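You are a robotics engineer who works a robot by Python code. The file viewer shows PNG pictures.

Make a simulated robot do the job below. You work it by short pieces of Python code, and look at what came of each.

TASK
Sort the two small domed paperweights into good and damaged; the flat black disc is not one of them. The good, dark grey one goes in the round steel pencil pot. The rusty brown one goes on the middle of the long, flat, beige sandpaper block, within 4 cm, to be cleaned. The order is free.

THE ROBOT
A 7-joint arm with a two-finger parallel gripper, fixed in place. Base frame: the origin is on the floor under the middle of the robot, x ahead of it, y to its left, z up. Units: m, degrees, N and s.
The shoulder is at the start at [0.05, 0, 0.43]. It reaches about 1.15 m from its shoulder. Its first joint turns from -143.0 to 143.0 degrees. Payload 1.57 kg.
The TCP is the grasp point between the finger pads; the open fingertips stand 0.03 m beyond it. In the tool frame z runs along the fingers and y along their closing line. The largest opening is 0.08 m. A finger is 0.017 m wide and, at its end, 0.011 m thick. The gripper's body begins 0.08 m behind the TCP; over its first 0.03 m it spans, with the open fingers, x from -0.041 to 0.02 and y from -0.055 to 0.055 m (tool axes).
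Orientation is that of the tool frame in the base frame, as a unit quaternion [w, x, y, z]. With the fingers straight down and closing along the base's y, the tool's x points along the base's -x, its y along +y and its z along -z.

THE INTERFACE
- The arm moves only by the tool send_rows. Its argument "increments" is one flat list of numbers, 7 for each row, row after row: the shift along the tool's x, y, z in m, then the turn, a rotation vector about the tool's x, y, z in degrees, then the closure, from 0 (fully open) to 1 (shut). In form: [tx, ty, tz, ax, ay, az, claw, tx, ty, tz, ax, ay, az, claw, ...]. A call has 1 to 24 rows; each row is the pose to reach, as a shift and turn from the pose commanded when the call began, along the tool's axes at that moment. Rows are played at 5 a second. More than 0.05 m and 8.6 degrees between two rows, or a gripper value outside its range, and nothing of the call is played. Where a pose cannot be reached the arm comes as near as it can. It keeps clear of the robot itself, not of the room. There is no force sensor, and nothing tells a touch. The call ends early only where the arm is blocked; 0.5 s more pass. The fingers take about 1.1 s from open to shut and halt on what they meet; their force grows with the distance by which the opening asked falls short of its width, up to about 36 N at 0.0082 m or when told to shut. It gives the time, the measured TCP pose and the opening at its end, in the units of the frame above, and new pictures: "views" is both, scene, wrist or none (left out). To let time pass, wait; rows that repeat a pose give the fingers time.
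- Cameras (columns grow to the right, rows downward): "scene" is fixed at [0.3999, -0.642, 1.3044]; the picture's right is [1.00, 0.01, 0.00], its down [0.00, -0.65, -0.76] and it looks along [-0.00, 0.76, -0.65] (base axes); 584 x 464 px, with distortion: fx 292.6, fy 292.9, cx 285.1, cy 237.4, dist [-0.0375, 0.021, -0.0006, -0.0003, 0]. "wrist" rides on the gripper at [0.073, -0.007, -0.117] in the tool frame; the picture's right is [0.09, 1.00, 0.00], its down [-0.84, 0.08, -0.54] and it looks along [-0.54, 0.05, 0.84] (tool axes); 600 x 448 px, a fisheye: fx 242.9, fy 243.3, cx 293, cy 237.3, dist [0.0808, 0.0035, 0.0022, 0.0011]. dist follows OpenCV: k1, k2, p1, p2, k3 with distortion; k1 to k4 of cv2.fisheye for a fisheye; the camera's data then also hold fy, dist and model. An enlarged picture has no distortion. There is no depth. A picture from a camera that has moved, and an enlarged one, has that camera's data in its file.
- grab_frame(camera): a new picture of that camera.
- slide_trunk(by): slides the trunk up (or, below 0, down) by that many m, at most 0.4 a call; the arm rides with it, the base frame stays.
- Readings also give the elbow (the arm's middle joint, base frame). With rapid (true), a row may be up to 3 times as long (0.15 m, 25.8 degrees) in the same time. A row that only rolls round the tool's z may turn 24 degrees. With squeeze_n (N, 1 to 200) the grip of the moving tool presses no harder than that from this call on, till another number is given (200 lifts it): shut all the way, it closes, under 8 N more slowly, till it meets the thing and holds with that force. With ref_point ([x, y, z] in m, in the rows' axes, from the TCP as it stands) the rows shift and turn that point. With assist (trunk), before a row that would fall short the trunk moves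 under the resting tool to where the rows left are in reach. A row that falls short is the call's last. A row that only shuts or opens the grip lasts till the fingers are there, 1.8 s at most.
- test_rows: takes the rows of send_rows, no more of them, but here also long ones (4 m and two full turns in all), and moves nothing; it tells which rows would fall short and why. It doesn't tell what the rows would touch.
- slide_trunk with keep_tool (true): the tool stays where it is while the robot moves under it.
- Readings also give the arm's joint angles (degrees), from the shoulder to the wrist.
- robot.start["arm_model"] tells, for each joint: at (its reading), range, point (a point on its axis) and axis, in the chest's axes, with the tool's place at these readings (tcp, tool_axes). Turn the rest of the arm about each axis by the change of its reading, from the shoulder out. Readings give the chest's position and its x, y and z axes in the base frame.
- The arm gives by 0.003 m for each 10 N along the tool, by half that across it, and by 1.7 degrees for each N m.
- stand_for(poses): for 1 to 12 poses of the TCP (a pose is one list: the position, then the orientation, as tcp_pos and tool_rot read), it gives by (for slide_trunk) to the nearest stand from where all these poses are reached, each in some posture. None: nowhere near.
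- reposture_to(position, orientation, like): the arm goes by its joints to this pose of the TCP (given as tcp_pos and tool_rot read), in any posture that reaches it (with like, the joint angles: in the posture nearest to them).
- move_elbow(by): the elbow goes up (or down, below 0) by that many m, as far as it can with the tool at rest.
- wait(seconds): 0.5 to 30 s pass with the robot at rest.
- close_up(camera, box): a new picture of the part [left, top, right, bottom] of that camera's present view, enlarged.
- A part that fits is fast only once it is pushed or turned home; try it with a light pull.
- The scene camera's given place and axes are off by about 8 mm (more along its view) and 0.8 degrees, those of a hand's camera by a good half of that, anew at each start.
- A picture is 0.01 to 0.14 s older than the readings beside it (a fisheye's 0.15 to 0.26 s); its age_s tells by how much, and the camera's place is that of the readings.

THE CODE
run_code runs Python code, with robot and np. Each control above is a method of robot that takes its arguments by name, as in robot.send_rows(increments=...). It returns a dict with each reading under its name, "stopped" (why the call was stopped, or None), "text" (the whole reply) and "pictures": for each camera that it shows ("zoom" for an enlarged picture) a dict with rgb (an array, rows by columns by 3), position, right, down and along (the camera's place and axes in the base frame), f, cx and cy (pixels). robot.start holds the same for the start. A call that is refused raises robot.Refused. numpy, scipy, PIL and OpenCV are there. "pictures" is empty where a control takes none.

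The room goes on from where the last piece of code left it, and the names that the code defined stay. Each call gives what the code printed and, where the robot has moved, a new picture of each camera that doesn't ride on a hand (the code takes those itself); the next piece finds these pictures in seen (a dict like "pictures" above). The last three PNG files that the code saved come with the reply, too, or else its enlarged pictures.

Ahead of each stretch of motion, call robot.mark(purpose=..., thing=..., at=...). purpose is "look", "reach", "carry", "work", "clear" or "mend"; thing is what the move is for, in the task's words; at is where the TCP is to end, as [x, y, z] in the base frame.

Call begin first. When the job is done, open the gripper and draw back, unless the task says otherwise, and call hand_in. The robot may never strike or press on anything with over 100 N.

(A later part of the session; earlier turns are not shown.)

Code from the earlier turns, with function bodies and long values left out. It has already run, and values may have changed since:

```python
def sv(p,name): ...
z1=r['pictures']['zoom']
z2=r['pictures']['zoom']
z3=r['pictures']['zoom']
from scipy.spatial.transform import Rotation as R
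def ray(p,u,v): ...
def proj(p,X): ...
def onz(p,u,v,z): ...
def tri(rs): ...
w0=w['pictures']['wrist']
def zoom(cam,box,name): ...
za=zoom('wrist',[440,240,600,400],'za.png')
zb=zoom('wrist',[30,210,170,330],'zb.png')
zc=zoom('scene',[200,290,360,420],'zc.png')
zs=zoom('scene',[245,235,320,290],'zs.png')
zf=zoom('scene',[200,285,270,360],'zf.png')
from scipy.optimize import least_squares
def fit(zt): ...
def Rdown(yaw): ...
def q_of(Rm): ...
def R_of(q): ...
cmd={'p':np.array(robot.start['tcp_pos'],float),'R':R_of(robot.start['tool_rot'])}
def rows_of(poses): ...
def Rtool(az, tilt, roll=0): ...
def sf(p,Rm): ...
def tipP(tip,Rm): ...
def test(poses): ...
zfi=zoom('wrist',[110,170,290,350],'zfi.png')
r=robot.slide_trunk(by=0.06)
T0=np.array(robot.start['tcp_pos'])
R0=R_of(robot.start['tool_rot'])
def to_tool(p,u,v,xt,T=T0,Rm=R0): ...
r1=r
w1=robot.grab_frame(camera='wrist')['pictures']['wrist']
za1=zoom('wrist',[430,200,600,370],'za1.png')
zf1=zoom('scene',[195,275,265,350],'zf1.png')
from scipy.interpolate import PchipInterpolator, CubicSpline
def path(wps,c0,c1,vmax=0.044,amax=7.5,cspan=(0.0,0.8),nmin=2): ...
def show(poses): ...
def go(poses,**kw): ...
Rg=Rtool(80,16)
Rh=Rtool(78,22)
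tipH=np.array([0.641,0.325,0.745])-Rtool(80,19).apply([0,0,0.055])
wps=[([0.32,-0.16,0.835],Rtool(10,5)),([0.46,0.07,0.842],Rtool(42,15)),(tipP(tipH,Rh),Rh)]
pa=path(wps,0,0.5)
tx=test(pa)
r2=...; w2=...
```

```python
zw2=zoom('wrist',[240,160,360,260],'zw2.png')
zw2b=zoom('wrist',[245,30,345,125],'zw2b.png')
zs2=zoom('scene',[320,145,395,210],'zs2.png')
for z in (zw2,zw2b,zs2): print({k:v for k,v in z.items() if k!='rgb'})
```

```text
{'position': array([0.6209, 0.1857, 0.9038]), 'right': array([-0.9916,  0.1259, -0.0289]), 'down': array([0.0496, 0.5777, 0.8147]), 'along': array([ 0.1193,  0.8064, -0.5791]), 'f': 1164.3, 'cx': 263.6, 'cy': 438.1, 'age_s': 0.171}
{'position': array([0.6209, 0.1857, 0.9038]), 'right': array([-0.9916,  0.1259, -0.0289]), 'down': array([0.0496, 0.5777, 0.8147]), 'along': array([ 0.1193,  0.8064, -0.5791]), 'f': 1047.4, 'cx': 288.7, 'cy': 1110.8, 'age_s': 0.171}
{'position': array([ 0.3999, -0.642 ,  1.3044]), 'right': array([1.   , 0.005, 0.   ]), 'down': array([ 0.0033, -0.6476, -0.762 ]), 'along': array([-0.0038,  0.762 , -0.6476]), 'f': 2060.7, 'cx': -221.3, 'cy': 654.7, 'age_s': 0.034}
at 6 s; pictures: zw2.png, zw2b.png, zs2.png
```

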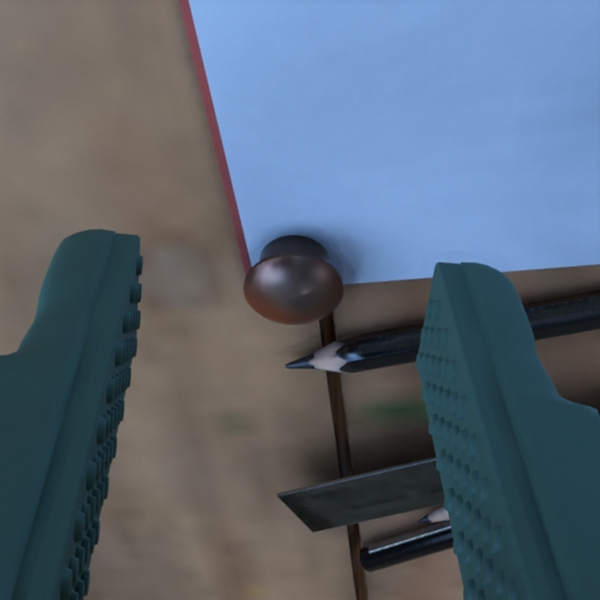

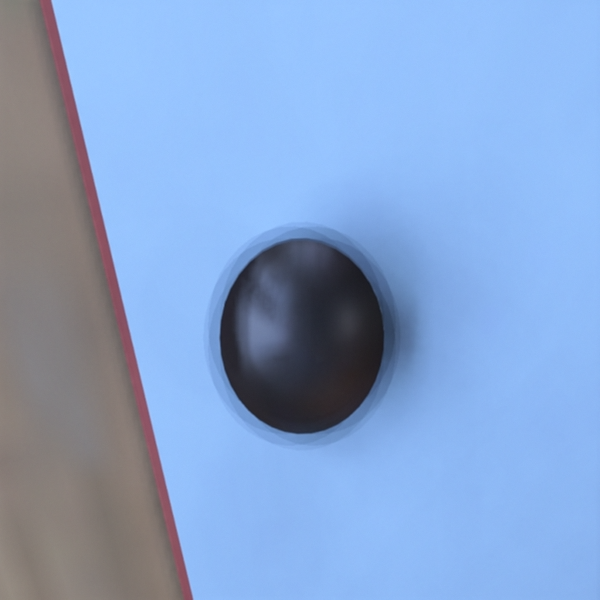

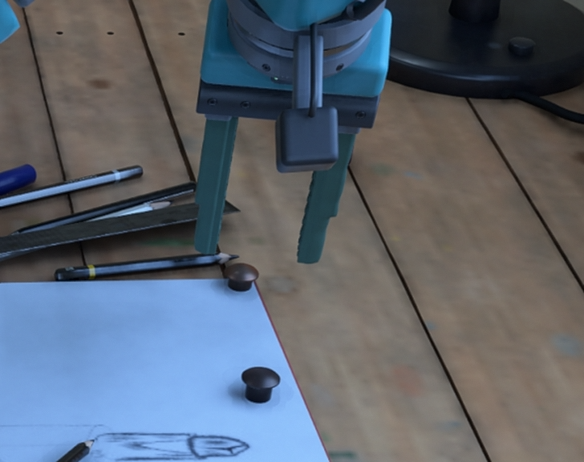

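```python
zw2c=zoom('wrist',[370,150,520,280],'zw2c.png')
zs2b=zoom('scene',[268,155,358,225],'zs2b.png')
zw2d=zoom('wrist',[290,0,450,60],'zw2d.png')
for z in (zw2c,zs2b,zw2d): print({k:v for k,v in z.items() if k!='rgb'})
```

```text
{'position': array([0.6209, 0.1857, 0.9038]), 'right': array([-0.9916,  0.1259, -0.0289]), 'down': array([0.0496, 0.5777, 0.8147]), 'along': array([ 0.1193,  0.8064, -0.5791]), 'f': 645.7, 'cx': -210.6, 'cy': 381.9, 'age_s': 0.171}
{'position': array([ 0.3999, -0.642 ,  1.3044]), 'right': array([1.   , 0.005, 0.   ]), 'down': array([ 0.0033, -0.6476, -0.762 ]), 'along': array([-0.0038,  0.762 , -0.6476]), 'f': 1889.6, 'cx': 110.6, 'cy': 537.9, 'age_s': 0.034}
{'position': array([0.6209, 0.1857, 0.9038]), 'right': array([-0.9916,  0.1259, -0.0289]), 'down': array([0.0496, 0.5777, 0.8147]), 'along': array([ 0.1193,  0.8064, -0.5791]), 'f': 594.7, 'cx': 9.6, 'cy': 995.6, 'age_s': 0.171}
at 6 s; pictures: zw2c.png, zs2b.png, zw2d.png
```

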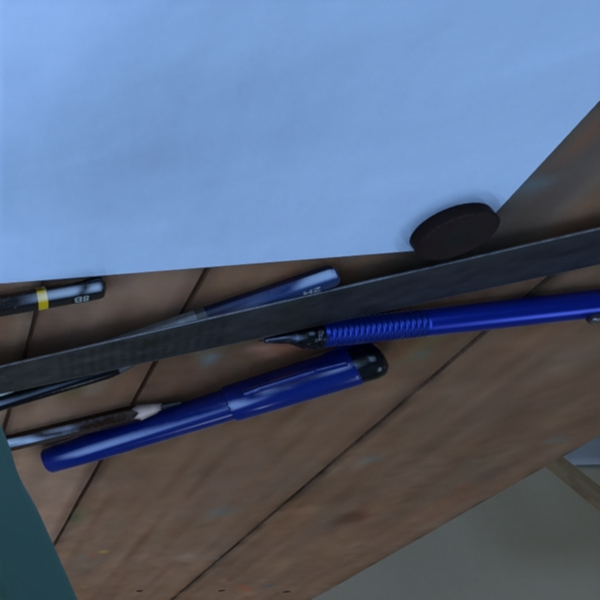

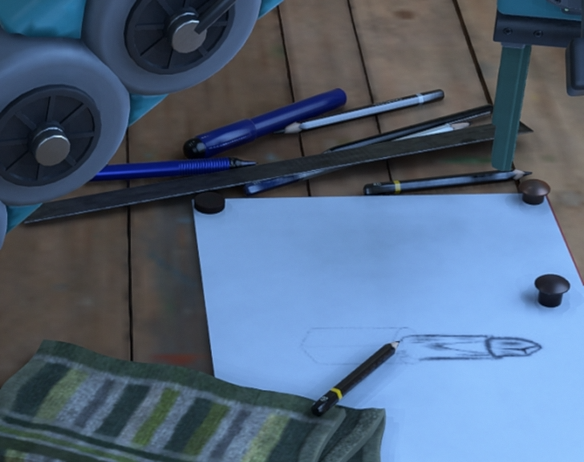

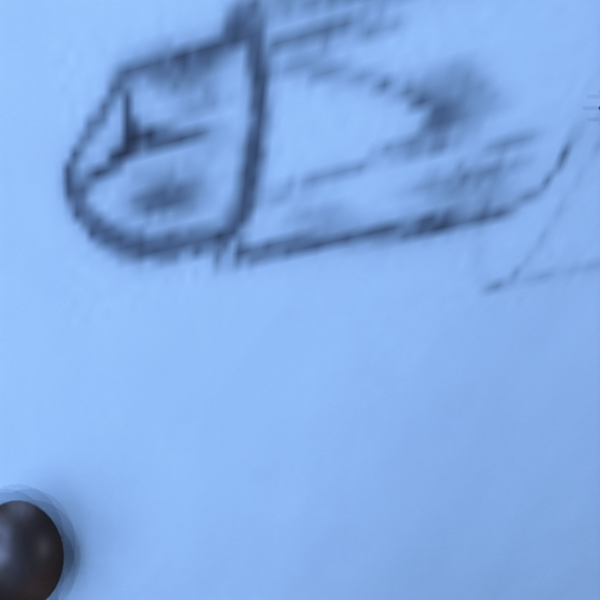

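```python
stands={0:robot.start,1:r1,2:r2}
def SP(k): return np.array(stands[k]['tcp_pos'],float),R_of(stands[k]['tool_rot'])
# obs: (picture, stand or None for scene, pointname or ('tool',stand,xyz), u, v, sigma px)
O=[]
def add(name,*lst):
    for p,k,u,v,*sg in lst: O.append((p,k,name,u,v,sg[0] if sg else max(1.0,p['f']/290*0.4)))
add('rust',(zw2,2,293.5,289),(z2,None,298,40),(zs2,None,241,272),(za,0,455,288))
add('dark',(zw2b,2,302,338),(z2,None,330,211),(za,0,381,286))
add('ptip',(zw2,2,286,366),(z2,None,295,12),(zs2,None,240,256))
add('ruler',(zw2,2,277,494),(z1,None,381,84),(zs2,None,241,210))
add('corner',(zb,0,192,232),(zc,None,141,410),(w1,1,102,214))
add('nail',(zb,0,510,323),(zc,None,203,271),(zfi,0,151,381),(w1,1,171,243))
add('staple',(za,0,300,144),(z3,None,167,271),(zs,None,226,185),(w1,1,468,294))
add('disc',(zw2c,2,455,236),(z1,None,91,146),(zs2b,None,209,200))
add('nib',(zw2c,2,263,341),(zs2b,None,257,162))
add('yel',(zw2c,2,42,299,3),(zs2b,None,397,187,3))
add('dtip',(zw2d,2,70,188,6),(z2,None,311,322))
add('dtri',(zw2d,2,130,140,5),(z2,None,283,326))
add('hend',(za,0,437,88,3),(zs,None,85,110,4),(w1,1,518,254))
add(('tool',0,(0.0085,-0.0401,0.03)),(zfi,0,460,101,2))
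add(('tool',2,(0.0085,-0.02,0.03)),(zw2,2,141,235,3))
add(('tool',2,(0.0085,0.02,0.03)),(zw2,2,437,262,3))
add(('tool',0,(0.0085,0.0401,0.03)),(w0,0,355.5,203.5,1))
add(('tool',0,(0,-0.0495,0.03)),(zf,None,287,405,4))
add(('tool',1,(0,-0.0495,0.03)),(zf1,None,298,375,4))
add(('tool',2,(0.0085,0.0245,0.03)),(zs2,None,205,252,4))
add(('tool',2,(0.0085,-0.0245,0.03)),(zs2,None,308,263,4))
cal=np.zeros(12)
def fix(p,k,c=None,dk=None):
    c=cal if c is None else c
    q=dict(p)
    if k is None: dR=R.from_rotvec(c[0:3]); dt=c[3:6]
    else:
        T,Rm=SP(k); dR=R.from_rotvec(Rm.apply(c[6:9])); dt=Rm.apply(c[9:12])
    q['position']=np.array(p['position'])+dt
    for a in ('right','down','along'): q[a]=dR.apply(np.array(p[a],float))
    return q
def BA(extra=None,verbose=True):
    global cal,PT
    names=sorted({o[2] for o in O if isinstance(o[2],str)})
    X0=[]
    for n in names:
        oo=[o for o in O if o[2]==n]
        X=tri([ray(fix(o[0],o[1]),o[3],o[4]) for o in oo])[0] if len({o[1] for o in oo})>1 else onz(fix(oo[0][0],oo[0][1]),oo[0][3],oo[0][4],0.745)
        if abs(X[2]-0.76)>0.1: X=onz(fix(oo[0][0],oo[0][1]),oo[0][3],oo[0][4],0.745)
        X0+=list(X)
    sig=np.r_[[np.radians(0.55)]*3,[0.007]*3,[np.radians(0.35)]*3,[0.003]*3]
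    def res(x):
        c=x[:12]; P=dict(zip(names,x[12:].reshape(-1,3))); out=list(c/sig)
        for p,k,n,u,v,sg in O:
            if isinstance(n,str): X=P[n]
            else: T,Rm=SP(n[1]); X=T+Rm.apply(n[2])
            out+=list((proj(fix(p,k,c),X)-[u,v])/sg)
        if extra: out+=extra(P)
        return np.array(out)
    s=least_squares(res,np.r_[cal,X0],loss='soft_l1',x_scale=0.001)
    cal=s.x[:12]; PT=dict(zip(names,s.x[12:].reshape(-1,3)))
    sd=np.sqrt(np.diag(np.linalg.inv(s.jac.T@s.jac)))
    print('scene rot',np.degrees(cal[:3]),'t',cal[3:6]); print('wrist rot',np.degrees(cal[6:9]),'t',cal[9:12])
    for i,n in enumerate(names): print(n,PT[n],sd[12+3*i:15+3*i])
    if verbose:
        for i,o in enumerate(O):
            e=s.fun[12+2*i:14+2*i]
            if np.abs(e).max()>1.5: print('  big',o[2],o[1],e)
def extra(P):
    return [(P['rust'][2]-P['dark'][2])/0.001,(P['corner'][2]-P['nail'][2])/0.0005,(P['dtip'][2]-P['dtri'][2])/0.0003,(P['dtip'][2]-P['nail'][2]-0.002)/0.002]
BA(extra)
```

```text
scene rot [ 1.1298  0.179  -0.5618] t [-0.0098 -0.0046 -0.0017]
wrist rot [ 0.0654 -0.1063 -0.0666] t [ 0.0002 -0.0028 -0.0019]
corner [ 0.3048 -0.4374  0.7482] [0.0009 0.0013 0.0014]
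dark [0.6322 0.2313 0.7611] [0.0005 0.0011 0.0018]
disc [0.4509 0.3367 0.7555] [0.0013 0.0015 0.0017]
dtip [0.6194 0.1876 0.7504] [0.001  0.0012 0.0016]
dtri [0.6104 0.1846 0.7505] [0.0009 0.0011 0.0016]
hend [ 0.3082 -0.0159  0.7534] [0.0012 0.0033 0.0025]
nail [ 0.3301 -0.3677  0.7485] [0.001  0.0008 0.0013]
nib [0.4821 0.3841 0.7546] [0.0016 0.0024 0.002 ]
ptip [0.647  0.3708 0.7539] [0.0009 0.0055 0.0044]
ruler [0.652  0.4004 0.7663] [0.0014 0.0092 0.0058]
rust [0.6423 0.3417 0.7596] [0.0006 0.0025 0.0023]
staple [ 0.3615 -0.0616  0.7572] [0.001  0.0016 0.0016]
yel [0.5634 0.3557 0.7532] [0.0013 0.0038 0.0032]
  big corner 1 [-3.2112  0.3037]
  big nail 1 [-1.7364  0.729 ]
  big staple 1 [-0.4381 -1.5476]
  big ('tool', 2, (0.0085, 0.02, 0.03)) 2 [-1.6874  0.0489]
  big ('tool', 0, (0.0085, 0.0401, 0.03)) 0 [ 2.224  -0.1166]
at 6 s; pictures: none, as the robot has not moved
```

```python
def camR(p):
    M=np.array([p['right'],p['down'],p['along']],float).T; return R.from_matrix(M)
WP={0:w0,1:w1,2:w2}
for k in WP:
    T,Rm=SP(k); p=WP[k]
    print(k,stands[k]['tool_rot'],Rm.inv().apply(p['position']-T),(Rm.inv()*camR(p)).as_rotvec(degrees=True))
rr=robot.grab_frame(camera='wrist'); print(rr['text']); print({k:v for k,v in rr.items() if k not in('pictures','text')}); print({k:v for k,v in rr['pictures']['wrist'].items() if k!='rgb'})
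zq=zoom('wrist',[275,185,325,235],'zq.png')
print({k:v for k,v in zq.items() if k!='rgb'})
```

```text
0 [0.001, 0.0, 1.0, 0.001] [ 0.0724 -0.0068 -0.1168] [-26.366  -24.3113  82.1174]
1 [0.002, 0.0, 1.0, 0.001] [ 0.0727 -0.0049 -0.1172] [-26.4171 -24.0071  82.2618]
2 [0.147, -0.617, 0.764, 0.121] [ 0.0721 -0.0063 -0.1152] [-26.5313 -24.0778  82.3161]
taken
{'stopped': None, 'taken': ''}
{'position': array([0.6209, 0.1857, 0.9038]), 'right': array([-0.9916,  0.1259, -0.0289]), 'down': array([0.0496, 0.5777, 0.8147]), 'along': array([ 0.1193,  0.8064, -0.5791]), 'f': 242.9, 'cx': 293.0, 'cy': 237.3, 'fy': 243.3, 'dist': array([0.0808, 0.0035, 0.0022, 0.0011]), 'model': 'fisheye', 'age_s': 0.171}
{'position': array([0.6209, 0.1857, 0.9038]), 'right': array([-0.9916,  0.1259, -0.0289]), 'down': array([0.0496, 0.5777, 0.8147]), 'along': array([ 0.1193,  0.8064, -0.5791]), 'f': 2238.2, 'cx': 233.9, 'cy': 555.0, 'age_s': 0.171}
at 6 s; pictures: zq.png
```

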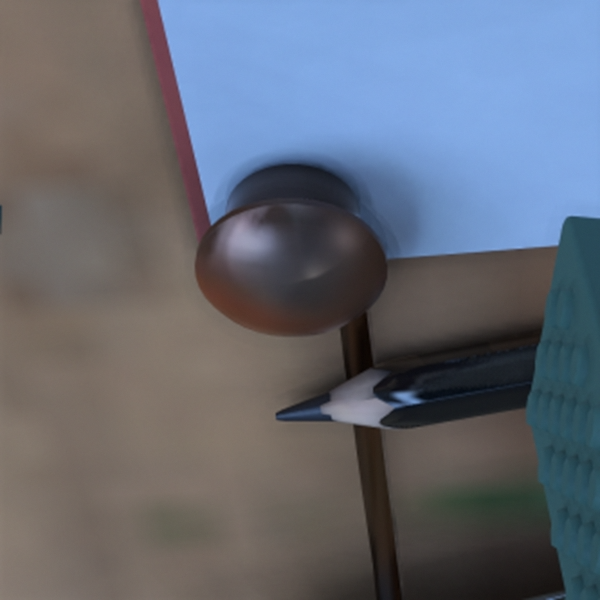

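```python
MT=np.array([0.073,-0.007,-0.117]); MR=R.from_rotvec(np.radians([-26.44,-24.13,82.23]))
DK={}
def base_pose(k):
    T,Rm=SP(k); p=WP[k]; Rc=camR(p)*MR.inv()
    Ra=Rm*R.from_rotvec((Rm.inv()*Rc).as_rotvec()/2); Tc=np.array(p['position'])-Ra.apply(MT)
    return (T+Tc)/2,Ra
BP={}
def pose(k,dk=None):
    if k not in BP: BP[k]=base_pose(k)
    T,Rm=BP[k]; d=(DK.get(k,np.zeros(6)) if dk is None else dk[k])
    return T+d[3:],R.from_rotvec(d[:3])*Rm
def fix(p,k,c=None,dk=None):
    c=cal if c is None else c
    q=dict(p)
    if k is None:
        dR=R.from_rotvec(c[0:3]); q['position']=np.array(p['position'])+c[3:6]; M=(dR*camR(p)).as_matrix()
    else:
        T,Rm=pose(k,dk); q['position']=T+Rm.apply(MT+c[9:12]); M=(Rm*R.from_rotvec(c[6:9])*MR).as_matrix()
    q['right'],q['down'],q['along']=M.T
    return q
def BA(extra=None,show_=None):
    global cal,PT,DK
    names=sorted({o[2] for o in O if isinstance(o[2],str)}); ks=sorted(WP)
    X0=[]
    for n in names:
        if n in PT: X0+=list(PT[n]); continue
        oo=[o for o in O if o[2]==n]
        X=tri([ray(fix(o[0],o[1]),o[3],o[4]) for o in oo])[0] if len({o[1] for o in oo})>1 else np.zeros(3)
        if abs(X[2]-0.78)>0.1: X=onz(fix(oo[0][0],oo[0][1]),oo[0][3],oo[0][4],0.75)
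        X0+=list(X)
    sig=np.r_[[np.radians(0.55)]*3,[0.007]*3,[np.radians(0.35)]*3,[0.003]*3]
    sk=np.r_[[np.radians(0.12)]*3,[0.0007]*3]; nk=6*len(ks)
    def res(x):
        c=x[:12]; dk=dict(zip(ks,x[12:12+nk].reshape(-1,6))); P=dict(zip(names,x[12+nk:].reshape(-1,3))); out=[]
        cache={}
        for p,k,n,u,v,sg in O:
            if isinstance(n,str): X=P[n]
            else: T,Rm=pose(n[1],dk); X=T+Rm.apply(n[2])
            if id(p) not in cache: cache[id(p)]=fix(p,k,c,dk)
            e=(proj(cache[id(p)],X)-[u,v])/sg
            out+=list(e/(1+(e/2)**2)**0.25)
        out+=list(c/sig)
        for k in ks: out+=list(dk[k]/sk)
        if extra: out+=extra(P)
        return np.array(out)
    s=least_squares(res,np.r_[cal,np.ravel([DK.get(k,np.zeros(6)) for k in ks]),X0],x_scale=0.001,method='lm')
    cal=s.x[:12]; DK=dict(zip(ks,s.x[12:12+nk].reshape(-1,6))); PT=dict(zip(names,s.x[12+nk:].reshape(-1,3)))
    sd=np.sqrt(np.diag(np.linalg.inv(s.jac.T@s.jac)))
    print('scene rot',np.degrees(cal[:3]),'t',cal[3:6]); print('wrist rot',np.degrees(cal[6:9]),'t',cal[9:12], 'cost',s.cost)
    for i,n in enumerate(names):
        if show_ is None or n in show_: print(n,PT[n],sd[12+nk+3*i:15+nk+3*i])
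    for i,o in enumerate(O):
        e=s.fun[2*i:2+2*i]
        if np.abs(e).max()>1.5: print('  big',o[2],o[1],e)
BA(extra)
print(pose(2)[0],cmd['p'])
# weight's shape
for p,k,n,a,b in ((zq,2,'rust',(195,266),(387,270)),(zw2b,2,'dark',(220,338),(384,338)),(z2,None,'dark',(298,210),(362,212)),(z2,None,'rust',(270,39),(326,41))):
    q=fix(p,k); print(n,np.linalg.norm(onz(q,*a,PT[n][2])-onz(q,*b,PT[n][2])))
q=fix(z2,None)
for h in (0.750,0.755,0.761,0.765): print(h,proj(q,[PT['dark'][0],PT['dark'][1]-0.0065,h]),proj(q,[PT['dark'][0],PT['dark'][1],h]))
q=fix(zq,2)
for h in (0.748,0.750,0.752): print(h,proj(q,[PT['rust'][0]-0.001,PT['rust'][1]-0.0064,h]))
```

```text
scene rot [ 0.966   0.2276 -0.479 ] t [-0.0082 -0.0035  0.0012]
wrist rot [ 0.0849  0.0213 -0.0691] t [-0.0004 -0.0022 -0.0023] cost 12.342538881565146
corner [ 0.3051 -0.437   0.7478] [0.001  0.0012 0.0013]
dark [0.632  0.2306 0.7616] [0.0008 0.0011 0.0018]
disc [0.4505 0.336  0.7558] [0.0014 0.0016 0.0017]
dtip [0.6192 0.1869 0.7509] [0.0011 0.0012 0.0015]
dtri [0.6101 0.1838 0.7509] [0.001  0.0011 0.0015]
hend [ 0.308  -0.0167  0.7543] [0.0012 0.0031 0.0023]
nail [ 0.3306 -0.3671  0.7481] [0.001  0.0009 0.0012]
nib [0.4816 0.3835 0.7547] [0.0017 0.0025 0.0021]
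ptip [0.6469 0.3716 0.7532] [0.0012 0.0053 0.0042]
ruler [0.6521 0.4023 0.765 ] [0.0016 0.0089 0.0057]
rust [0.6419 0.3405 0.7605] [0.0009 0.0022 0.002 ]
staple [ 0.3616 -0.0616  0.758 ] [0.0009 0.0015 0.0014]
yel [0.563  0.3554 0.7532] [0.0014 0.0038 0.0032]
  big ('tool', 2, (0.0085, 0.02, 0.03)) 2 [-1.5446 -0.2304]
[0.6372 0.2954 0.823 ] [0.6356 0.2964 0.8248]
rust 0.01827728750988088
dark 0.01921157971578106
dark 0.01925858438513915
rust 0.018215509990503666
0.75 [329.5772 255.6048] [325.6698 244.1118]
0.755 [331.9558 241.6188] [328.0247 230.1587]
0.761 [334.8298 224.7205] [330.8699 213.3007]
0.765 [336.7577 213.3845] [332.7785 201.9922]
0.748 [297.3204 125.545 ]
0.75 [296.9949 140.2572]
0.752 [296.6659 155.1297]
at 6 s; pictures: none, as the robot has not moved
```

```python
cmd['p'],cmd['R']=pose(2)
Rg=Rtool(80,15)
zt=Rg.apply([0,0,1]); xt=Rg.apply([1,0,0])
rim=PT['rust'].copy()
def tip_for(rim,Rg,ztip,xoff=0.001):
    # fingertip centre at height ztip, with the rim's centre on the line x_tool=xoff
    zt=Rg.apply([0,0,1]); a=rim-Rg.apply([xoff,0,0]); return a+zt*(ztip-a[2])/zt[2]
tipG=tip_for(rim,Rg,0.7555); print(tipG)
tipM=tipG-zt*0.013
pa=path([(tipP(tipM,Rg),Rg)],0.5,0.575,vmax=0.02,amax=4); show(pa)
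tx=test(pa+[(tipP(tipG,Rg),Rg,0.575)]); print(tx)
if tx.startswith('every'):
    robot.mark(purpose='reach',thing='rusty brown paperweight',at=[float(x) for x in tipP(tipG,Rg)])
    r3=go(pa); stands[3]=r3
    w3=robot.grab_frame(camera='wrist')['pictures']['wrist']; WP[3]=w3; sv(w3,'w3.png')
    zw3=zoom('wrist',[245,155,355,265],'zw3.png')
    zs3=zoom('scene',[328,168,378,208],'zs3.png')
```

```text
[0.6423 0.3429 0.7555]
[0.6375 0.2994 0.8201] tip [0.6397 0.31   0.7922] lean 21.2 c 0.52
[0.6383 0.3084 0.8137] tip [0.6402 0.3182 0.7854] lean 19.5 c 0.54
[0.6394 0.3209 0.8049] tip [0.641  0.3296 0.7762] lean 17.1 c 0.56
[0.6401 0.3289 0.7992] tip [0.6416 0.3368 0.7703] lean 15.6 c 0.57
[0.6404 0.3319 0.797 ] tip [0.6418 0.3395 0.7681] lean 15.0 c 0.57
would fall short: row 4, 5 (row 4: joint 6 at its end (1 is at the shoulder); short by 0.009 m and 2.0 degrees; another posture of the arm reaches the last pose; with assist the robot looks for a place from which the rows are in reach)
at 6 s; pictures: scene
```

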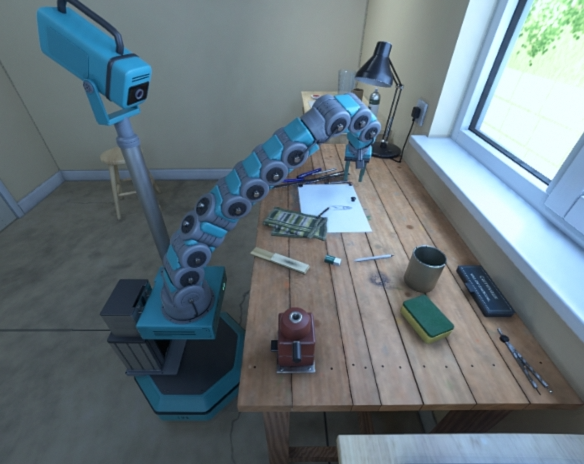

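```python
for az,t in ((80,17),(80,18),(75,15),(75,16),(75,17),(70,15),(70,16)):
    Rg=Rtool(az,t); zt=Rg.apply([0,0,1]); tipG=tip_for(rim,Rg,0.7555); tipM=tipG-zt*0.013
    pa=path([(tipP(tipM,Rg),Rg)],0.5,0.575,vmax=0.02,amax=4)
    print(az,t,test(pa+[(tipP(tipG,Rg),Rg,0.575)])[:120])
```

```text
80 17 every row is in reach
80 18 every row is in reach
75 15 would fall short: row 5 (row 5: joint 6 at its end (1 is at the shoulder); short by 0.003 m and 1.0 degrees; another pos
75 16 every row is in reach
75 17 every row is in reach
70 15 every row is in reach
70 16 every row is in reach
at 6 s; pictures: scene
```

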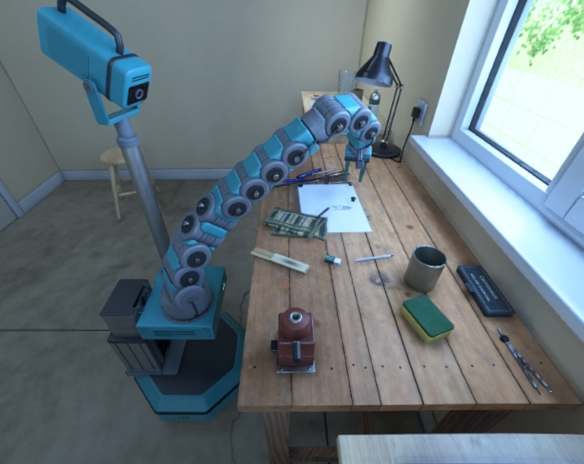

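```python
Rg=Rtool(76,17); zt=Rg.apply([0,0,1]); tipG=tip_for(rim,Rg,0.7555); tipM=tipG-zt*0.013
pa=path([(tipP(tipM,Rg),Rg)],0.5,0.575,vmax=0.022,amax=4)
tx=test(pa+[(tipP(tipG,Rg),Rg,0.575)]); print(tx)
if tx.startswith('every'):
    robot.mark(purpose='reach',thing='rusty brown paperweight',at=[float(x) for x in tipP(tipG,Rg)])
    r3=go(pa); stands[3]=r3
    w3=robot.grab_frame(camera='wrist')['pictures']['wrist']; WP[3]=w3; sv(w3,'w3.png')
    zw3=zoom('wrist',[245,155,355,265],'zw3.png')
    zs3=zoom('scene',[328,168,378,208],'zs3.png')
```

```text
every row is in reach
time: 7.9
tcp_pos: [0.6392, 0.3316, 0.7972]
tool_rot: [0.115, -0.61, 0.779, 0.09]
gripper_width: 0.0339
joint angles: [-33.7, 16.9, 5.8, 0.4, 6.7, 38.7, -48.6]
elbow: [0.4133, 0.1642, 0.9677]
joints allow a turn about the tool's z of: [220.0, -130.0]
trunk travel left (down, up): [-0.21, 0.0]
chest position: [0.0012, 0.0019, 0.5748]
chest axes: [[1.0, 0.0, -0.0023], [0.0, 1.0, -0.0024], [0.0023, 0.0024, 1.0]]
err [-0.0003  0.0008  0.0006] [-0.032   0.2083 -0.1211]
at 8 s; pictures: scene, w3.png, zw3.png, zs3.png
```

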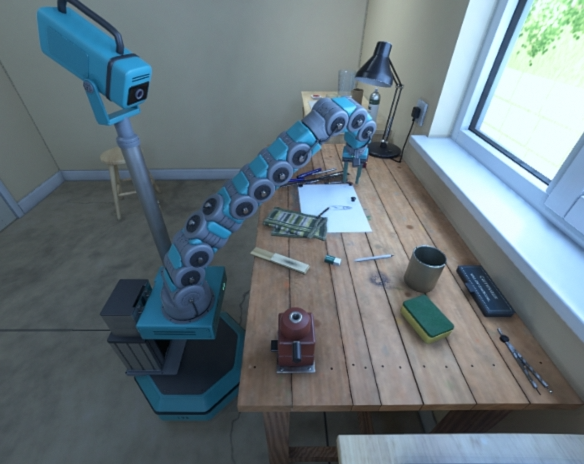

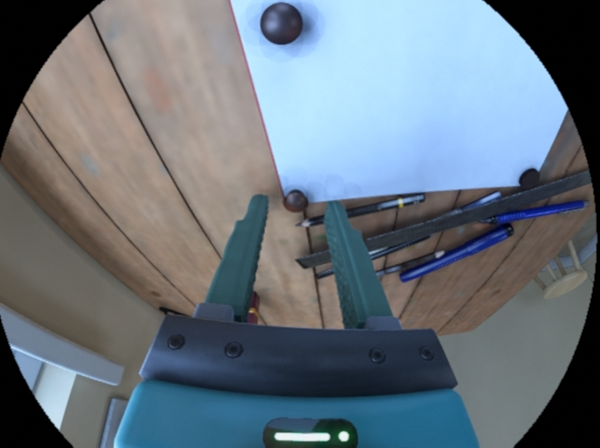

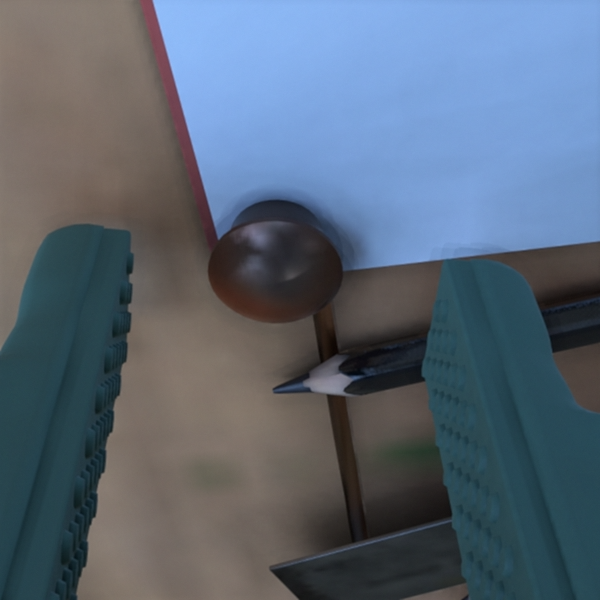

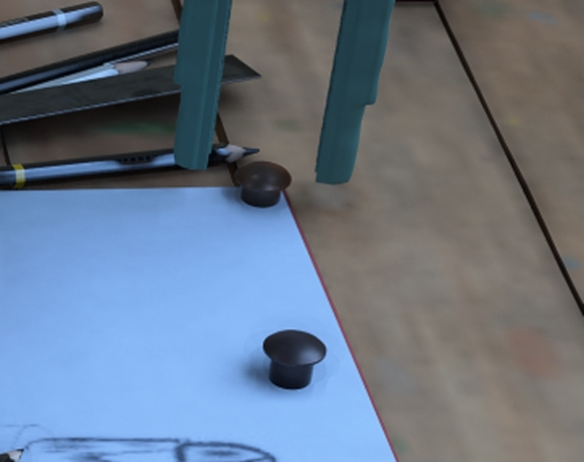

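```python
print({k:v for k,v in zw3.items() if k!='rgb'})
print({k:v for k,v in w3.items() if k!='rgb'})
w3b=robot.grab_frame(camera='wrist')['pictures']['wrist']
zw3=zoom('wrist',[245,155,355,265],'zw3.png')
zw3b=zoom('wrist',[240,0,330,70],'zw3b.png')
zw3c=zoom('wrist',[390,140,560,290],'zw3c.png')
print({k:v for k,v in zw3.items() if k!='rgb'})
```

```text
{'position': array([0.6199, 0.2293, 0.8872]), 'right': array([-0.9876,  0.1552, -0.0266]), 'down': array([0.0806, 0.6429, 0.7617]), 'along': array([ 0.1354,  0.7501, -0.6474]), 'f': 1267.6, 'cx': 260.6, 'cy': 451.1, 'age_s': 0.177}
{'position': array([0.6199, 0.2293, 0.8872]), 'right': array([-0.9876,  0.1552, -0.0266]), 'down': array([0.0806, 0.6429, 0.7617]), 'along': array([ 0.1354,  0.7501, -0.6474]), 'f': 242.9, 'cx': 293.0, 'cy': 237.3, 'fy': 243.3, 'dist': array([0.0808, 0.0035, 0.0022, 0.0011]), 'model': 'fisheye', 'age_s': 0.177}
{'position': array([0.6199, 0.2293, 0.8872]), 'right': array([-0.9876,  0.1552, -0.0266]), 'down': array([0.0806, 0.6429, 0.7617]), 'along': array([ 0.1354,  0.7501, -0.6474]), 'f': 1267.6, 'cx': 260.6, 'cy': 451.1, 'age_s': 0.177}
at 8 s; pictures: zw3.png, zw3b.png, zw3c.png
```

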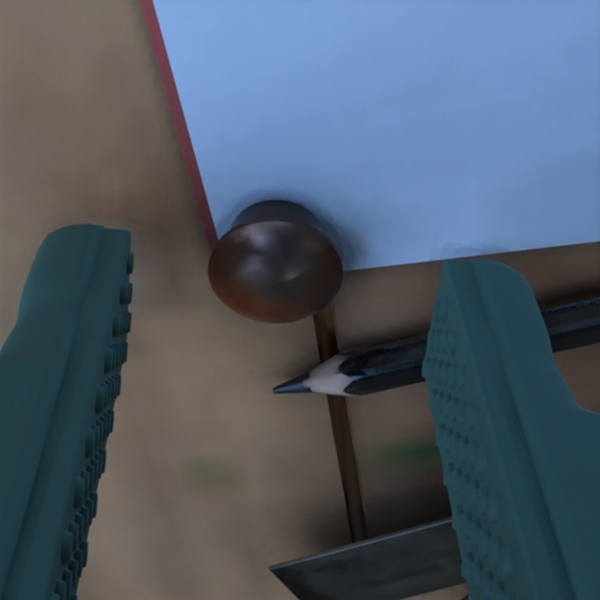

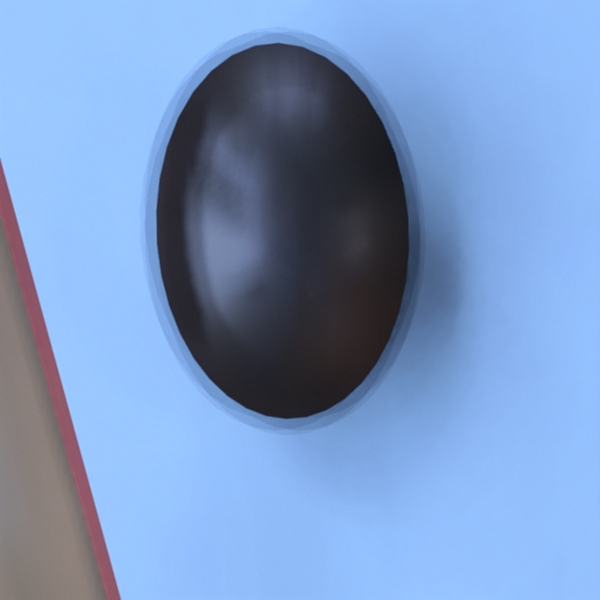

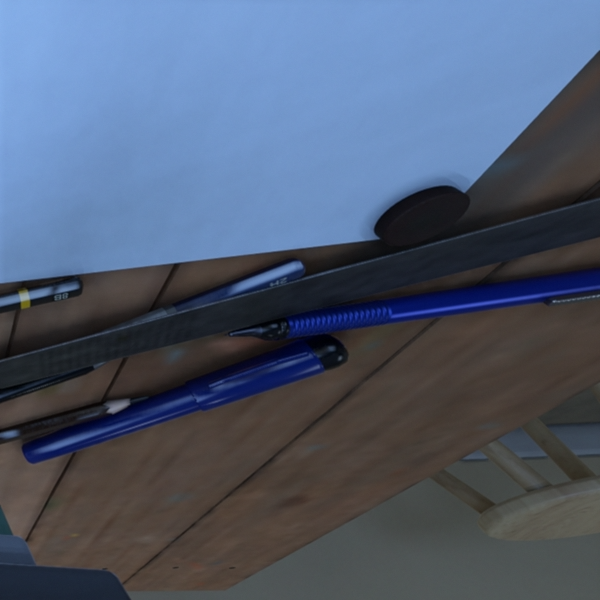

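```python
add('rust',(zw3,3,275.5,271),(zs3,None,263.5,179))
# dark: centre of the rim circle from its outline
def circ(p,k,pts,z):
    q=fix(p,k); P=np.array([onz(q,u,v,z)[:2] for u,v in pts])
    s=least_squares(lambda c:np.linalg.norm(P-c[:2],axis=1)-c[2],[*P.mean(0),0.01]); return s.x,proj(q,[*s.x[:2],z]),np.abs(s.fun).max()
c3=circ(zw3b,3,[(277,43),(157,235),(409,240),(288,418),(190,105),(370,105),(195,360),(375,360)],0.7615); print(c3)
c2=circ(zw2b,2,[(302,238),(220,338),(384,338),(303,433)],0.7615); print(c2)
add('dark',(zw3b,3,*c3[1],3),(zs3,None,294.5,349))
add('ptip',(zw3,3,272,392),(zs3,None,261,151))
add('ruler',(zw3,3,270,567),(zs3,None,262,76))
add('disc',(zw3c,3,424,220)); add('nib',(zw3c,3,229,335)); add('yel',(zw3c,3,25,299,3))
add(('tool',3,(0.0085,0.0215,0.03)),(zs3,None,191,168,5))
add(('tool',3,(0.0085,-0.0215,0.03)),(zs3,None,333,183,5))
BA(extra)
T,Rm=pose(3); print(T,cmd['p'],'tip',T+Rm.apply([0,0,0.03]))
print('rim in tool',Rm.inv().apply(PT['rust']-T))
q=fix(zw3,3)
for yy in (-0.017,0.017,-0.019,0.019): print(yy,proj(q,T+Rm.apply([0.0085,yy,0.03])))
print('dia',np.linalg.norm(onz(q,208,270,PT['rust'][2])-onz(q,343,272,PT['rust'][2])))
for h in (0.750,0.752,0.754): print(h,proj(q,[PT['rust'][0]-0.001,PT['rust'][1]-0.006,h]),proj(fix(zs3,None),[PT['rust'][0]-0.001,PT['rust'][1]-0.006,h]))
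```

```text
(array([0.6319, 0.2315, 0.0095]), array([282.758 , 247.0391]), np.float64(0.00016073323161410955))
(array([0.6321, 0.231 , 0.0097]), array([301.8292, 341.7632]), np.float64(3.274531013488374e-05))
scene rot [ 0.9895  0.2263 -0.4734] t [-0.0082 -0.0037  0.0009]
wrist rot [ 0.08    0.0808 -0.0829] t [-0.0005 -0.0022 -0.0025] cost 14.2916959534091
corner [ 0.3052 -0.437   0.7478] [0.0009 0.0012 0.0012]
dark [0.632  0.231  0.7612] [0.0006 0.0009 0.0013]
disc [0.4504 0.3361 0.7558] [0.0012 0.0012 0.0014]
dtip [0.6191 0.1871 0.7509] [0.001  0.0011 0.0014]
dtri [0.6101 0.184  0.7509] [0.0009 0.001  0.0014]
hend [ 0.308  -0.0165  0.7543] [0.0012 0.0031 0.0022]
nail [ 0.3306 -0.3671  0.7481] [0.001  0.0009 0.0012]
nib [0.4817 0.3834 0.7549] [0.0014 0.0019 0.0017]
ptip [0.6469 0.3717 0.7533] [0.0008 0.0031 0.0027]
ruler [0.6517 0.4021 0.7651] [0.0011 0.0055 0.0037]
rust [0.6418 0.341  0.7601] [0.0007 0.0015 0.0015]
staple [ 0.3615 -0.0615  0.758 ] [0.0009 0.0015 0.0013]
yel [0.5628 0.3552 0.7536] [0.0013 0.0029 0.0027]
  big ('tool', 2, (0.0085, 0.02, 0.03)) 2 [-1.5747 -0.2362]
[0.6387 0.3314 0.7969] [0.6395 0.3308 0.7966] tip [0.6408 0.3398 0.7682]
rim in tool [ 0.001  -0.0007  0.0381]
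-0.017 [153.3586 233.0945]
0.017 [420.1198 256.5549]
-0.019 [137.4932 231.6992]
0.019 [435.6401 257.9198]
dia 0.018265659862441545
0.75 [277.7886 188.138 ] [259.8486 212.5227]
0.752 [277.5005 197.3329] [260.683  207.1722]
0.754 [277.2081 206.6678] [261.5193 201.8094]
at 8 s; pictures: none, as the robot has not moved
```

```python
T,Rm=pose(3); cmd['p']=(T*2+cmd['p'])/3
rim=PT['rust'].copy(); tipG=tip_for(rim,Rg,0.7551); print(tipG)
pG=tipP(tipG,Rg); p0=cmd['p']
pa=[(p0+(pG-p0)*a,Rg,0.575) for a in (0.4,0.8,1.0)]+[(pG,Rg,1.0)]
robot.mark(purpose='reach',thing='rusty brown paperweight',at=[float(x) for x in pG])
r4=go(pa,squeeze_n=14); stands[4]=r4
w4=robot.grab_frame(camera='wrist')['pictures']['wrist']; WP[4]=w4
zw4=zoom('wrist',[245,155,355,265],'zw4.png')
zs4=zoom('scene',[328,168,378,208],'zs4.png')
```

```text
[0.6425 0.3435 0.7551]
time: 10.0
tcp_pos: [0.6411, 0.3354, 0.7836]
tool_rot: [0.116, -0.61, 0.779, 0.09]
gripper_width: 0.0174
joint angles: [-33.6, 16.4, 5.7, 1.9, 6.3, 37.3, -49.1]
elbow: [0.4091, 0.1635, 0.97]
joints allow a turn about the tool's z of: [220.0, -130.0]
trunk travel left (down, up): [-0.21, 0.0]
chest position: [0.001, 0.0018, 0.5748]
chest axes: [[1.0, 0.0, -0.002], [0.0, 1.0, -0.0023], [0.002, 0.0023, 1.0]]
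err [ 0.0008  0.0004 -0.0002] [ 0.0378  0.119  -0.1315]
at 10 s; pictures: scene, zw4.png, zs4.png
```

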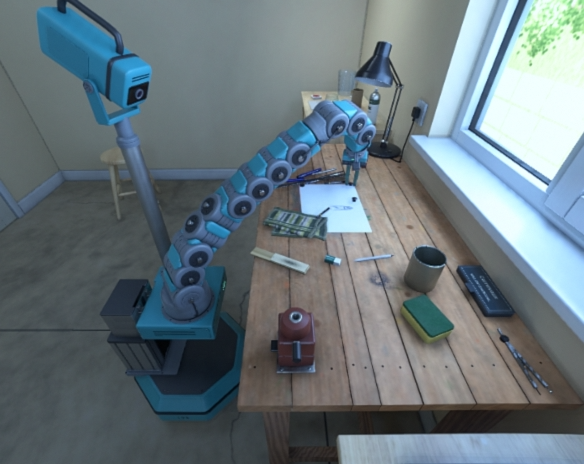

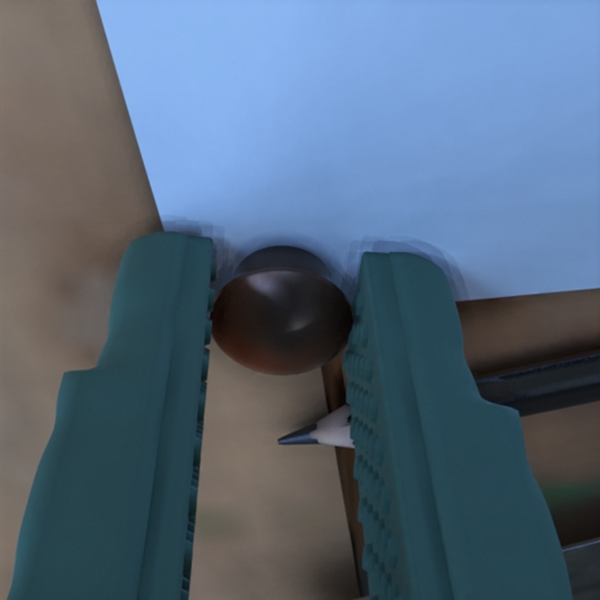

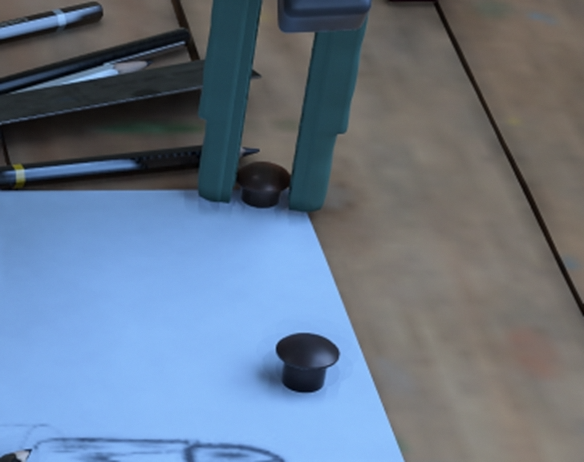

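```python
q=fix(zs,None)
for n,pts,z in (('pad',[(237,157),(497,250),(461,305),(195,208)],0.758),('wood',[(85,110),(504,260),(466,318),(40,160)],0.754)):
    P=np.array([onz(q,u,v,z) for u,v in pts]); print(n,P,P.mean(0),np.linalg.norm(P-np.roll(P,1,0),axis=1))
    if n=='pad': padc=P.mean(0)
    else: woodc=P.mean(0)
goal=woodc+(padc-woodc)*0.3; goal[2]=0.758; print(goal)
T4,R4=pose(4)
foot_tool=R4.inv().apply(np.r_[PT['rust'][:2],0.7524]-T4); print(foot_tool)
Rb=Rtool(30,17)
pB=goal-Rb.apply(foot_tool); pBH=pB+[0,0,0.025]
wps=[(cmd['p']-zt*0.012,Rg),(tipP([0.63,0.305,0.80],Rtool(72,22)),Rtool(72,22)),(tipP([0.52,0.13,0.825],Rtool(52,20)),Rtool(52,20)),(pB+[0.012,0.022,0.045],Rtool(32,17)),(pBH,Rb)]
pa=path(wps,1,1,vmax=0.04); show(pa); print(test(pa+[(pB,Rb,1)]))
```

```text
pad [[ 0.3647 -0.0468  0.758 ]
 [ 0.4542 -0.0942  0.758 ]
 [ 0.4406 -0.1199  0.758 ]
 [ 0.3507 -0.0729  0.758 ]] [ 0.4025 -0.0835  0.758 ] [0.0296 0.1013 0.0291 0.1015]
wood [[ 0.308  -0.0164  0.754 ]
 [ 0.4567 -0.0951  0.754 ]
 [ 0.4422 -0.122   0.754 ]
 [ 0.2939 -0.0434  0.754 ]] [ 0.3752 -0.0692  0.754 ] [0.0305 0.1682 0.0306 0.1679]
[ 0.3834 -0.0735  0.758 ]
[0.0036 0.0003 0.0318]
[0.6395 0.3316 0.7952] tip [0.6416 0.3401 0.7665] lean 17.0 c 1.00
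[0.6343 0.3149 0.8156] tip [0.637  0.3246 0.7873] lean 19.6 c 1.00
[0.6217 0.2836 0.831 ] tip [0.6253 0.2943 0.8032] lean 22.0 c 1.00
[0.604  0.2516 0.839 ] tip [0.6081 0.262  0.8112] lean 21.9 c 1.00
[0.5838 0.2206 0.845 ] tip [0.5885 0.2306 0.817 ] lean 21.5 c 1.00
[0.5623 0.1902 0.8492] tip [0.5676 0.1996 0.8212] lean 21.0 c 1.00
[0.5404 0.1599 0.8519] tip [0.5462 0.1687 0.8238] lean 20.6 c 1.00
[0.5187 0.1293 0.8531] tip [0.525  0.1375 0.825 ] lean 20.1 c 1.00
[0.4974 0.0985 0.8529] tip [0.504  0.1061 0.8247] lean 19.6 c 1.00
[0.4756 0.068  0.8517] tip [0.4824 0.075  0.8234] lean 19.0 c 1.00
[0.4535 0.0378 0.8495] tip [0.4605 0.0441 0.8211] lean 18.3 c 1.00
[0.4317 0.0075 0.8462] tip [0.4388 0.0132 0.8176] lean 17.7 c 1.00
[ 0.4105 -0.0231  0.8414] tip [ 0.4177 -0.0179  0.8127] lean 17.2 c 1.00
[ 0.3908 -0.0542  0.8346] tip [ 0.3982 -0.0495  0.8059] lean 17.0 c 1.00
[ 0.3815 -0.071   0.8208] tip [ 0.389  -0.0665  0.7921] lean 17.0 c 1.00
[ 0.3785 -0.0767  0.8145] tip [ 0.3861 -0.0723  0.7858] lean 17.0 c 1.00
every row is in reach
at 10 s; pictures: scene
```

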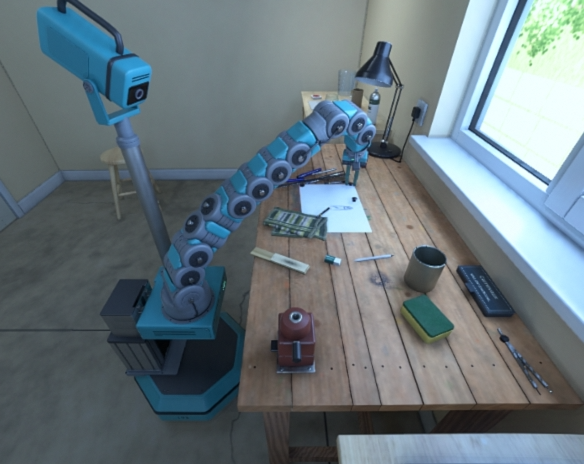

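```python
wps[0]=(cmd['p']+[0,-0.0008,0.011],Rg)
pa=[(cmd['p']+[0,0,0.004],Rg,1)]+path(wps,1,1,vmax=0.04); tx=test(pa+[(pB,Rb,1)]); print(tx)
if tx.startswith('every'):
    robot.mark(purpose='carry',thing='rusty brown paperweight',at=[float(x) for x in pB])
    r5=go(pa); stands[5]=r5
    w5=robot.grab_frame(camera='wrist')['pictures']['wrist']; WP[5]=w5; sv(w5,'w5.png')
    zw5=zoom('wrist',[200,90,400,290],'zw5.png')
    zs5=zoom('scene',[243,222,323,286],'zs5.png')
```

```text
every row is in reach
time: 13.9
tcp_pos: [0.378, -0.0772, 0.8154]
tool_rot: [0.144, -0.257, 0.955, 0.036]
gripper_width: 0.0175
joint angles: [5.4, -5.5, 13.7, 24.4, -17.7, 28.4, -31.7]
elbow: [0.072, -0.1153, 1.0717]
joints allow a turn about the tool's z of: [100.0, -180.0]
trunk travel left (down, up): [-0.21, 0.0]
chest position: [0.0003, -0.0004, 0.5751]
chest axes: [[1.0, 0.0, 0.0001], [0.0, 1.0, -0.0004], [-0.0001, 0.0004, 1.0]]
err [-0.0005 -0.0005  0.0009] [ 0.2648 -0.0688 -0.1636]
at 14 s; pictures: scene, w5.png, zw5.png, zs5.png
```

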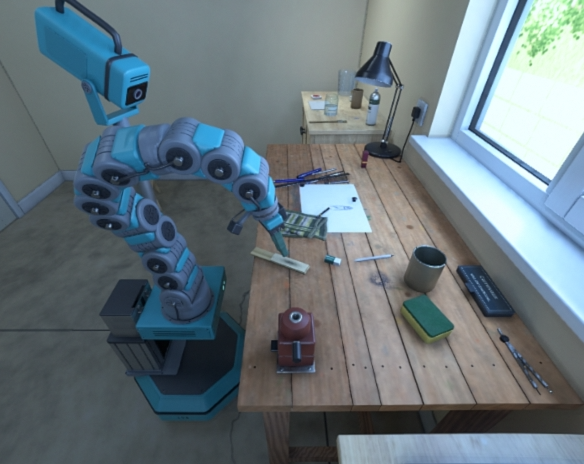

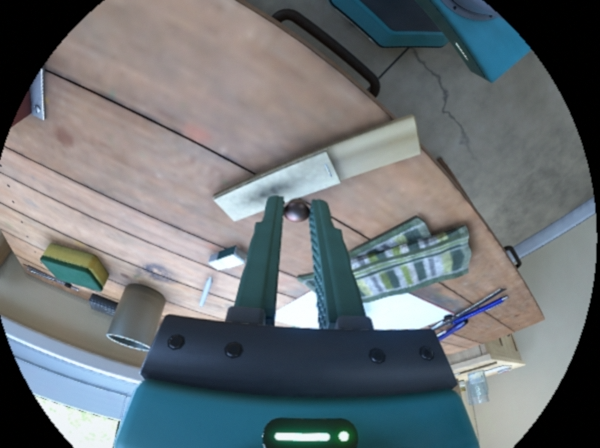

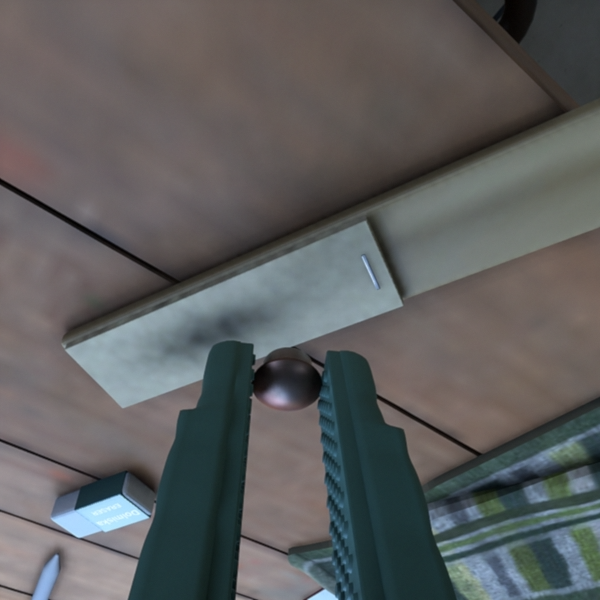

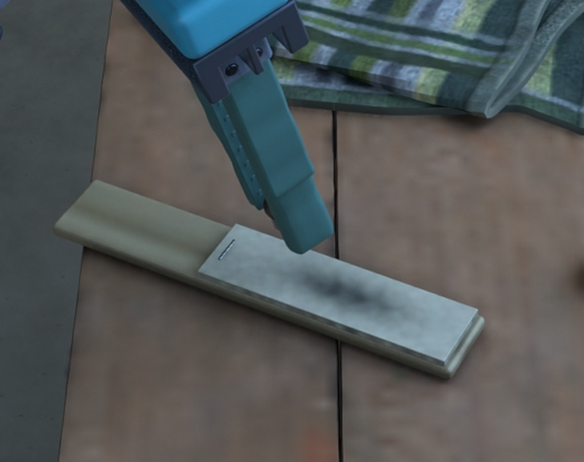

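```python
add('pA',(zw5,5,403,305),(zs,None,237,157),(zs5,None,237,224))
add('pB',(zw5,5,123,408),(zs,None,497,250),(zs5,None,479,310))
add('pC',(zw5,5,65,349),(zs,None,461,305),(zs5,None,444,362))
add('pD',(zw5,5,366,220),(zs,None,195,208),(zs5,None,198,272))
add('staple',(zw5,5,371,272),(zs5,None,227,250))
add(('tool',5,(0,-0.0182,0.03)),(zs5,None,316,246,5))
def extra2(P):
    return extra(P)+[(P[a][2]-P['pA'][2])/0.0004 for a in ('pB','pC','pD')]
BA(extra2,show_=['pA','pB','pC','pD','staple','nail','dtip','dark','rust'])
zw5p=zoom('wrist',[95,270,185,360],'zw5p.png')
zw5q=zoom('wrist',[270,180,325,235],'zw5q.png')
T5,R5=pose(5); print(T5,cmd['p'],'foot',T5+R5.apply(foot_tool))
print(proj(fix(zw5,5),np.array([T5+R5.apply(foot_tool)])[0]))
```

```text
scene rot [ 0.9983  0.2528 -0.4709] t [-0.0079 -0.0038  0.001 ]
wrist rot [ 0.0717  0.0959 -0.065 ] t [-0.0004 -0.0021 -0.0029] cost 15.355800851254081
dark [0.6319 0.2307 0.7616] [0.0006 0.0008 0.0012]
dtip [0.6191 0.1868 0.7512] [0.001  0.001  0.0013]
nail [ 0.3307 -0.3672  0.7484] [0.0009 0.0008 0.0012]
pA [ 0.3647 -0.047   0.7582] [0.0007 0.001  0.0011]
pB [ 0.4542 -0.0942  0.7582] [0.0009 0.0009 0.0011]
pC [ 0.4404 -0.1204  0.7583] [0.0009 0.0008 0.0011]
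pD [ 0.351  -0.0732  0.7583] [0.0006 0.0009 0.0011]
rust [0.6418 0.3406 0.7606] [0.0006 0.0014 0.0014]
staple [ 0.3616 -0.062   0.7587] [0.0007 0.0009 0.0011]
  big ('tool', 2, (0.0085, 0.02, 0.03)) 2 [-1.7747 -0.3033]
[ 0.378  -0.077   0.8157] [ 0.3785 -0.0767  0.8145] foot [ 0.383  -0.0739  0.7842]
[288.7284 361.2837]
at 14 s; pictures: zw5p.png, zw5q.png
```

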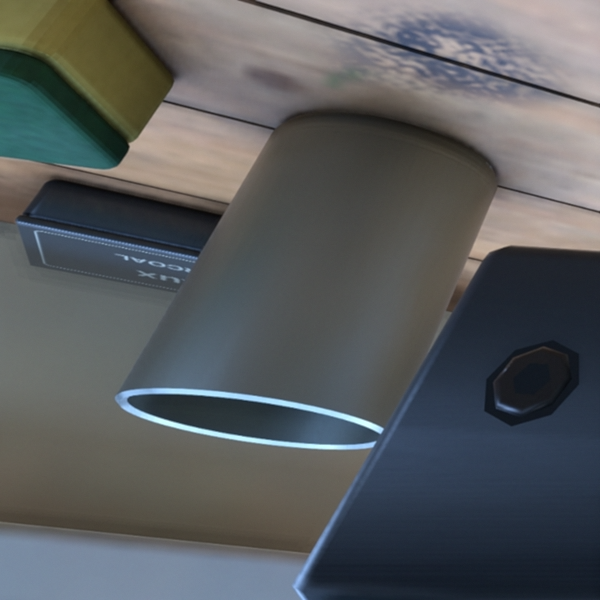

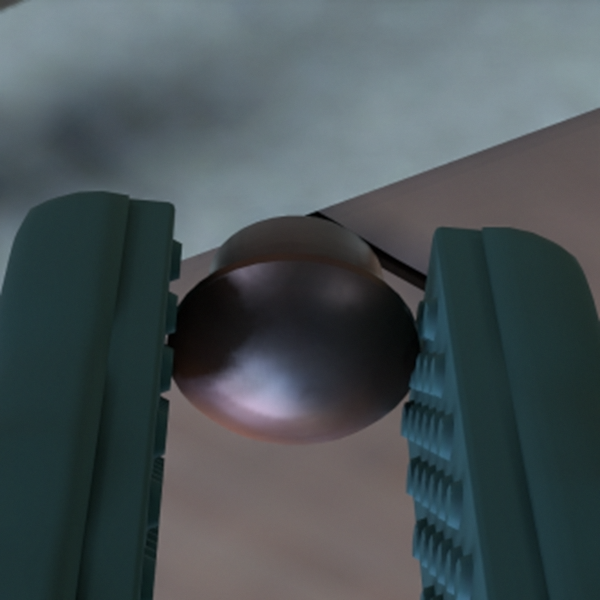

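```python
cmd['p']=(T5*2+cmd['p'])/3
padc=np.mean([PT[k] for k in ('pA','pB','pC','pD')],0)
goal=woodc+(padc-woodc)*0.3; goal[2]=0.7598; print(goal)
pB=goal-Rb.apply(foot_tool); p0=cmd['p']
robot.mark(purpose='carry',thing='rusty brown paperweight',at=[float(x) for x in pB])
r6=go([(p0+(pB-p0)*a,Rb,1) for a in (0.3,0.65,0.9,1.0)]+[(pB,Rb,0.55)]); stands[6]=r6
w6=robot.grab_frame(camera='wrist')['pictures']['wrist']; WP[6]=w6
zw6=zoom('wrist',[240,150,360,270],'zw6.png')
zs6=zoom('scene',[243,222,323,286],'zs6.png')
zs6b=zoom('scene',[328,168,378,208],'zs6b.png')
```

```text
[ 0.3834 -0.0736  0.7598]
time: 16.1
tcp_pos: [0.3788, -0.0761, 0.7907]
tool_rot: [0.144, -0.257, 0.955, 0.036]
gripper_width: 0.0364
joint angles: [7.6, -5.6, 14.4, 25.9, -18.9, 26.8, -31.6]
elbow: [0.0736, -0.1184, 1.0613]
joints allow a turn about the tool's z of: [90.0, -170.0]
trunk travel left (down, up): [-0.21, 0.0]
chest position: [0.0002, -0.0004, 0.5751]
chest axes: [[1.0, 0.0, 0.0003], [0.0, 1.0, -0.0003], [-0.0003, 0.0003, 1.0]]
err [ 0.0003  0.0006 -0.0006] [ 0.2648 -0.0688 -0.1636]
at 16 s; pictures: scene, zw6.png, zs6.png, zs6b.png
```

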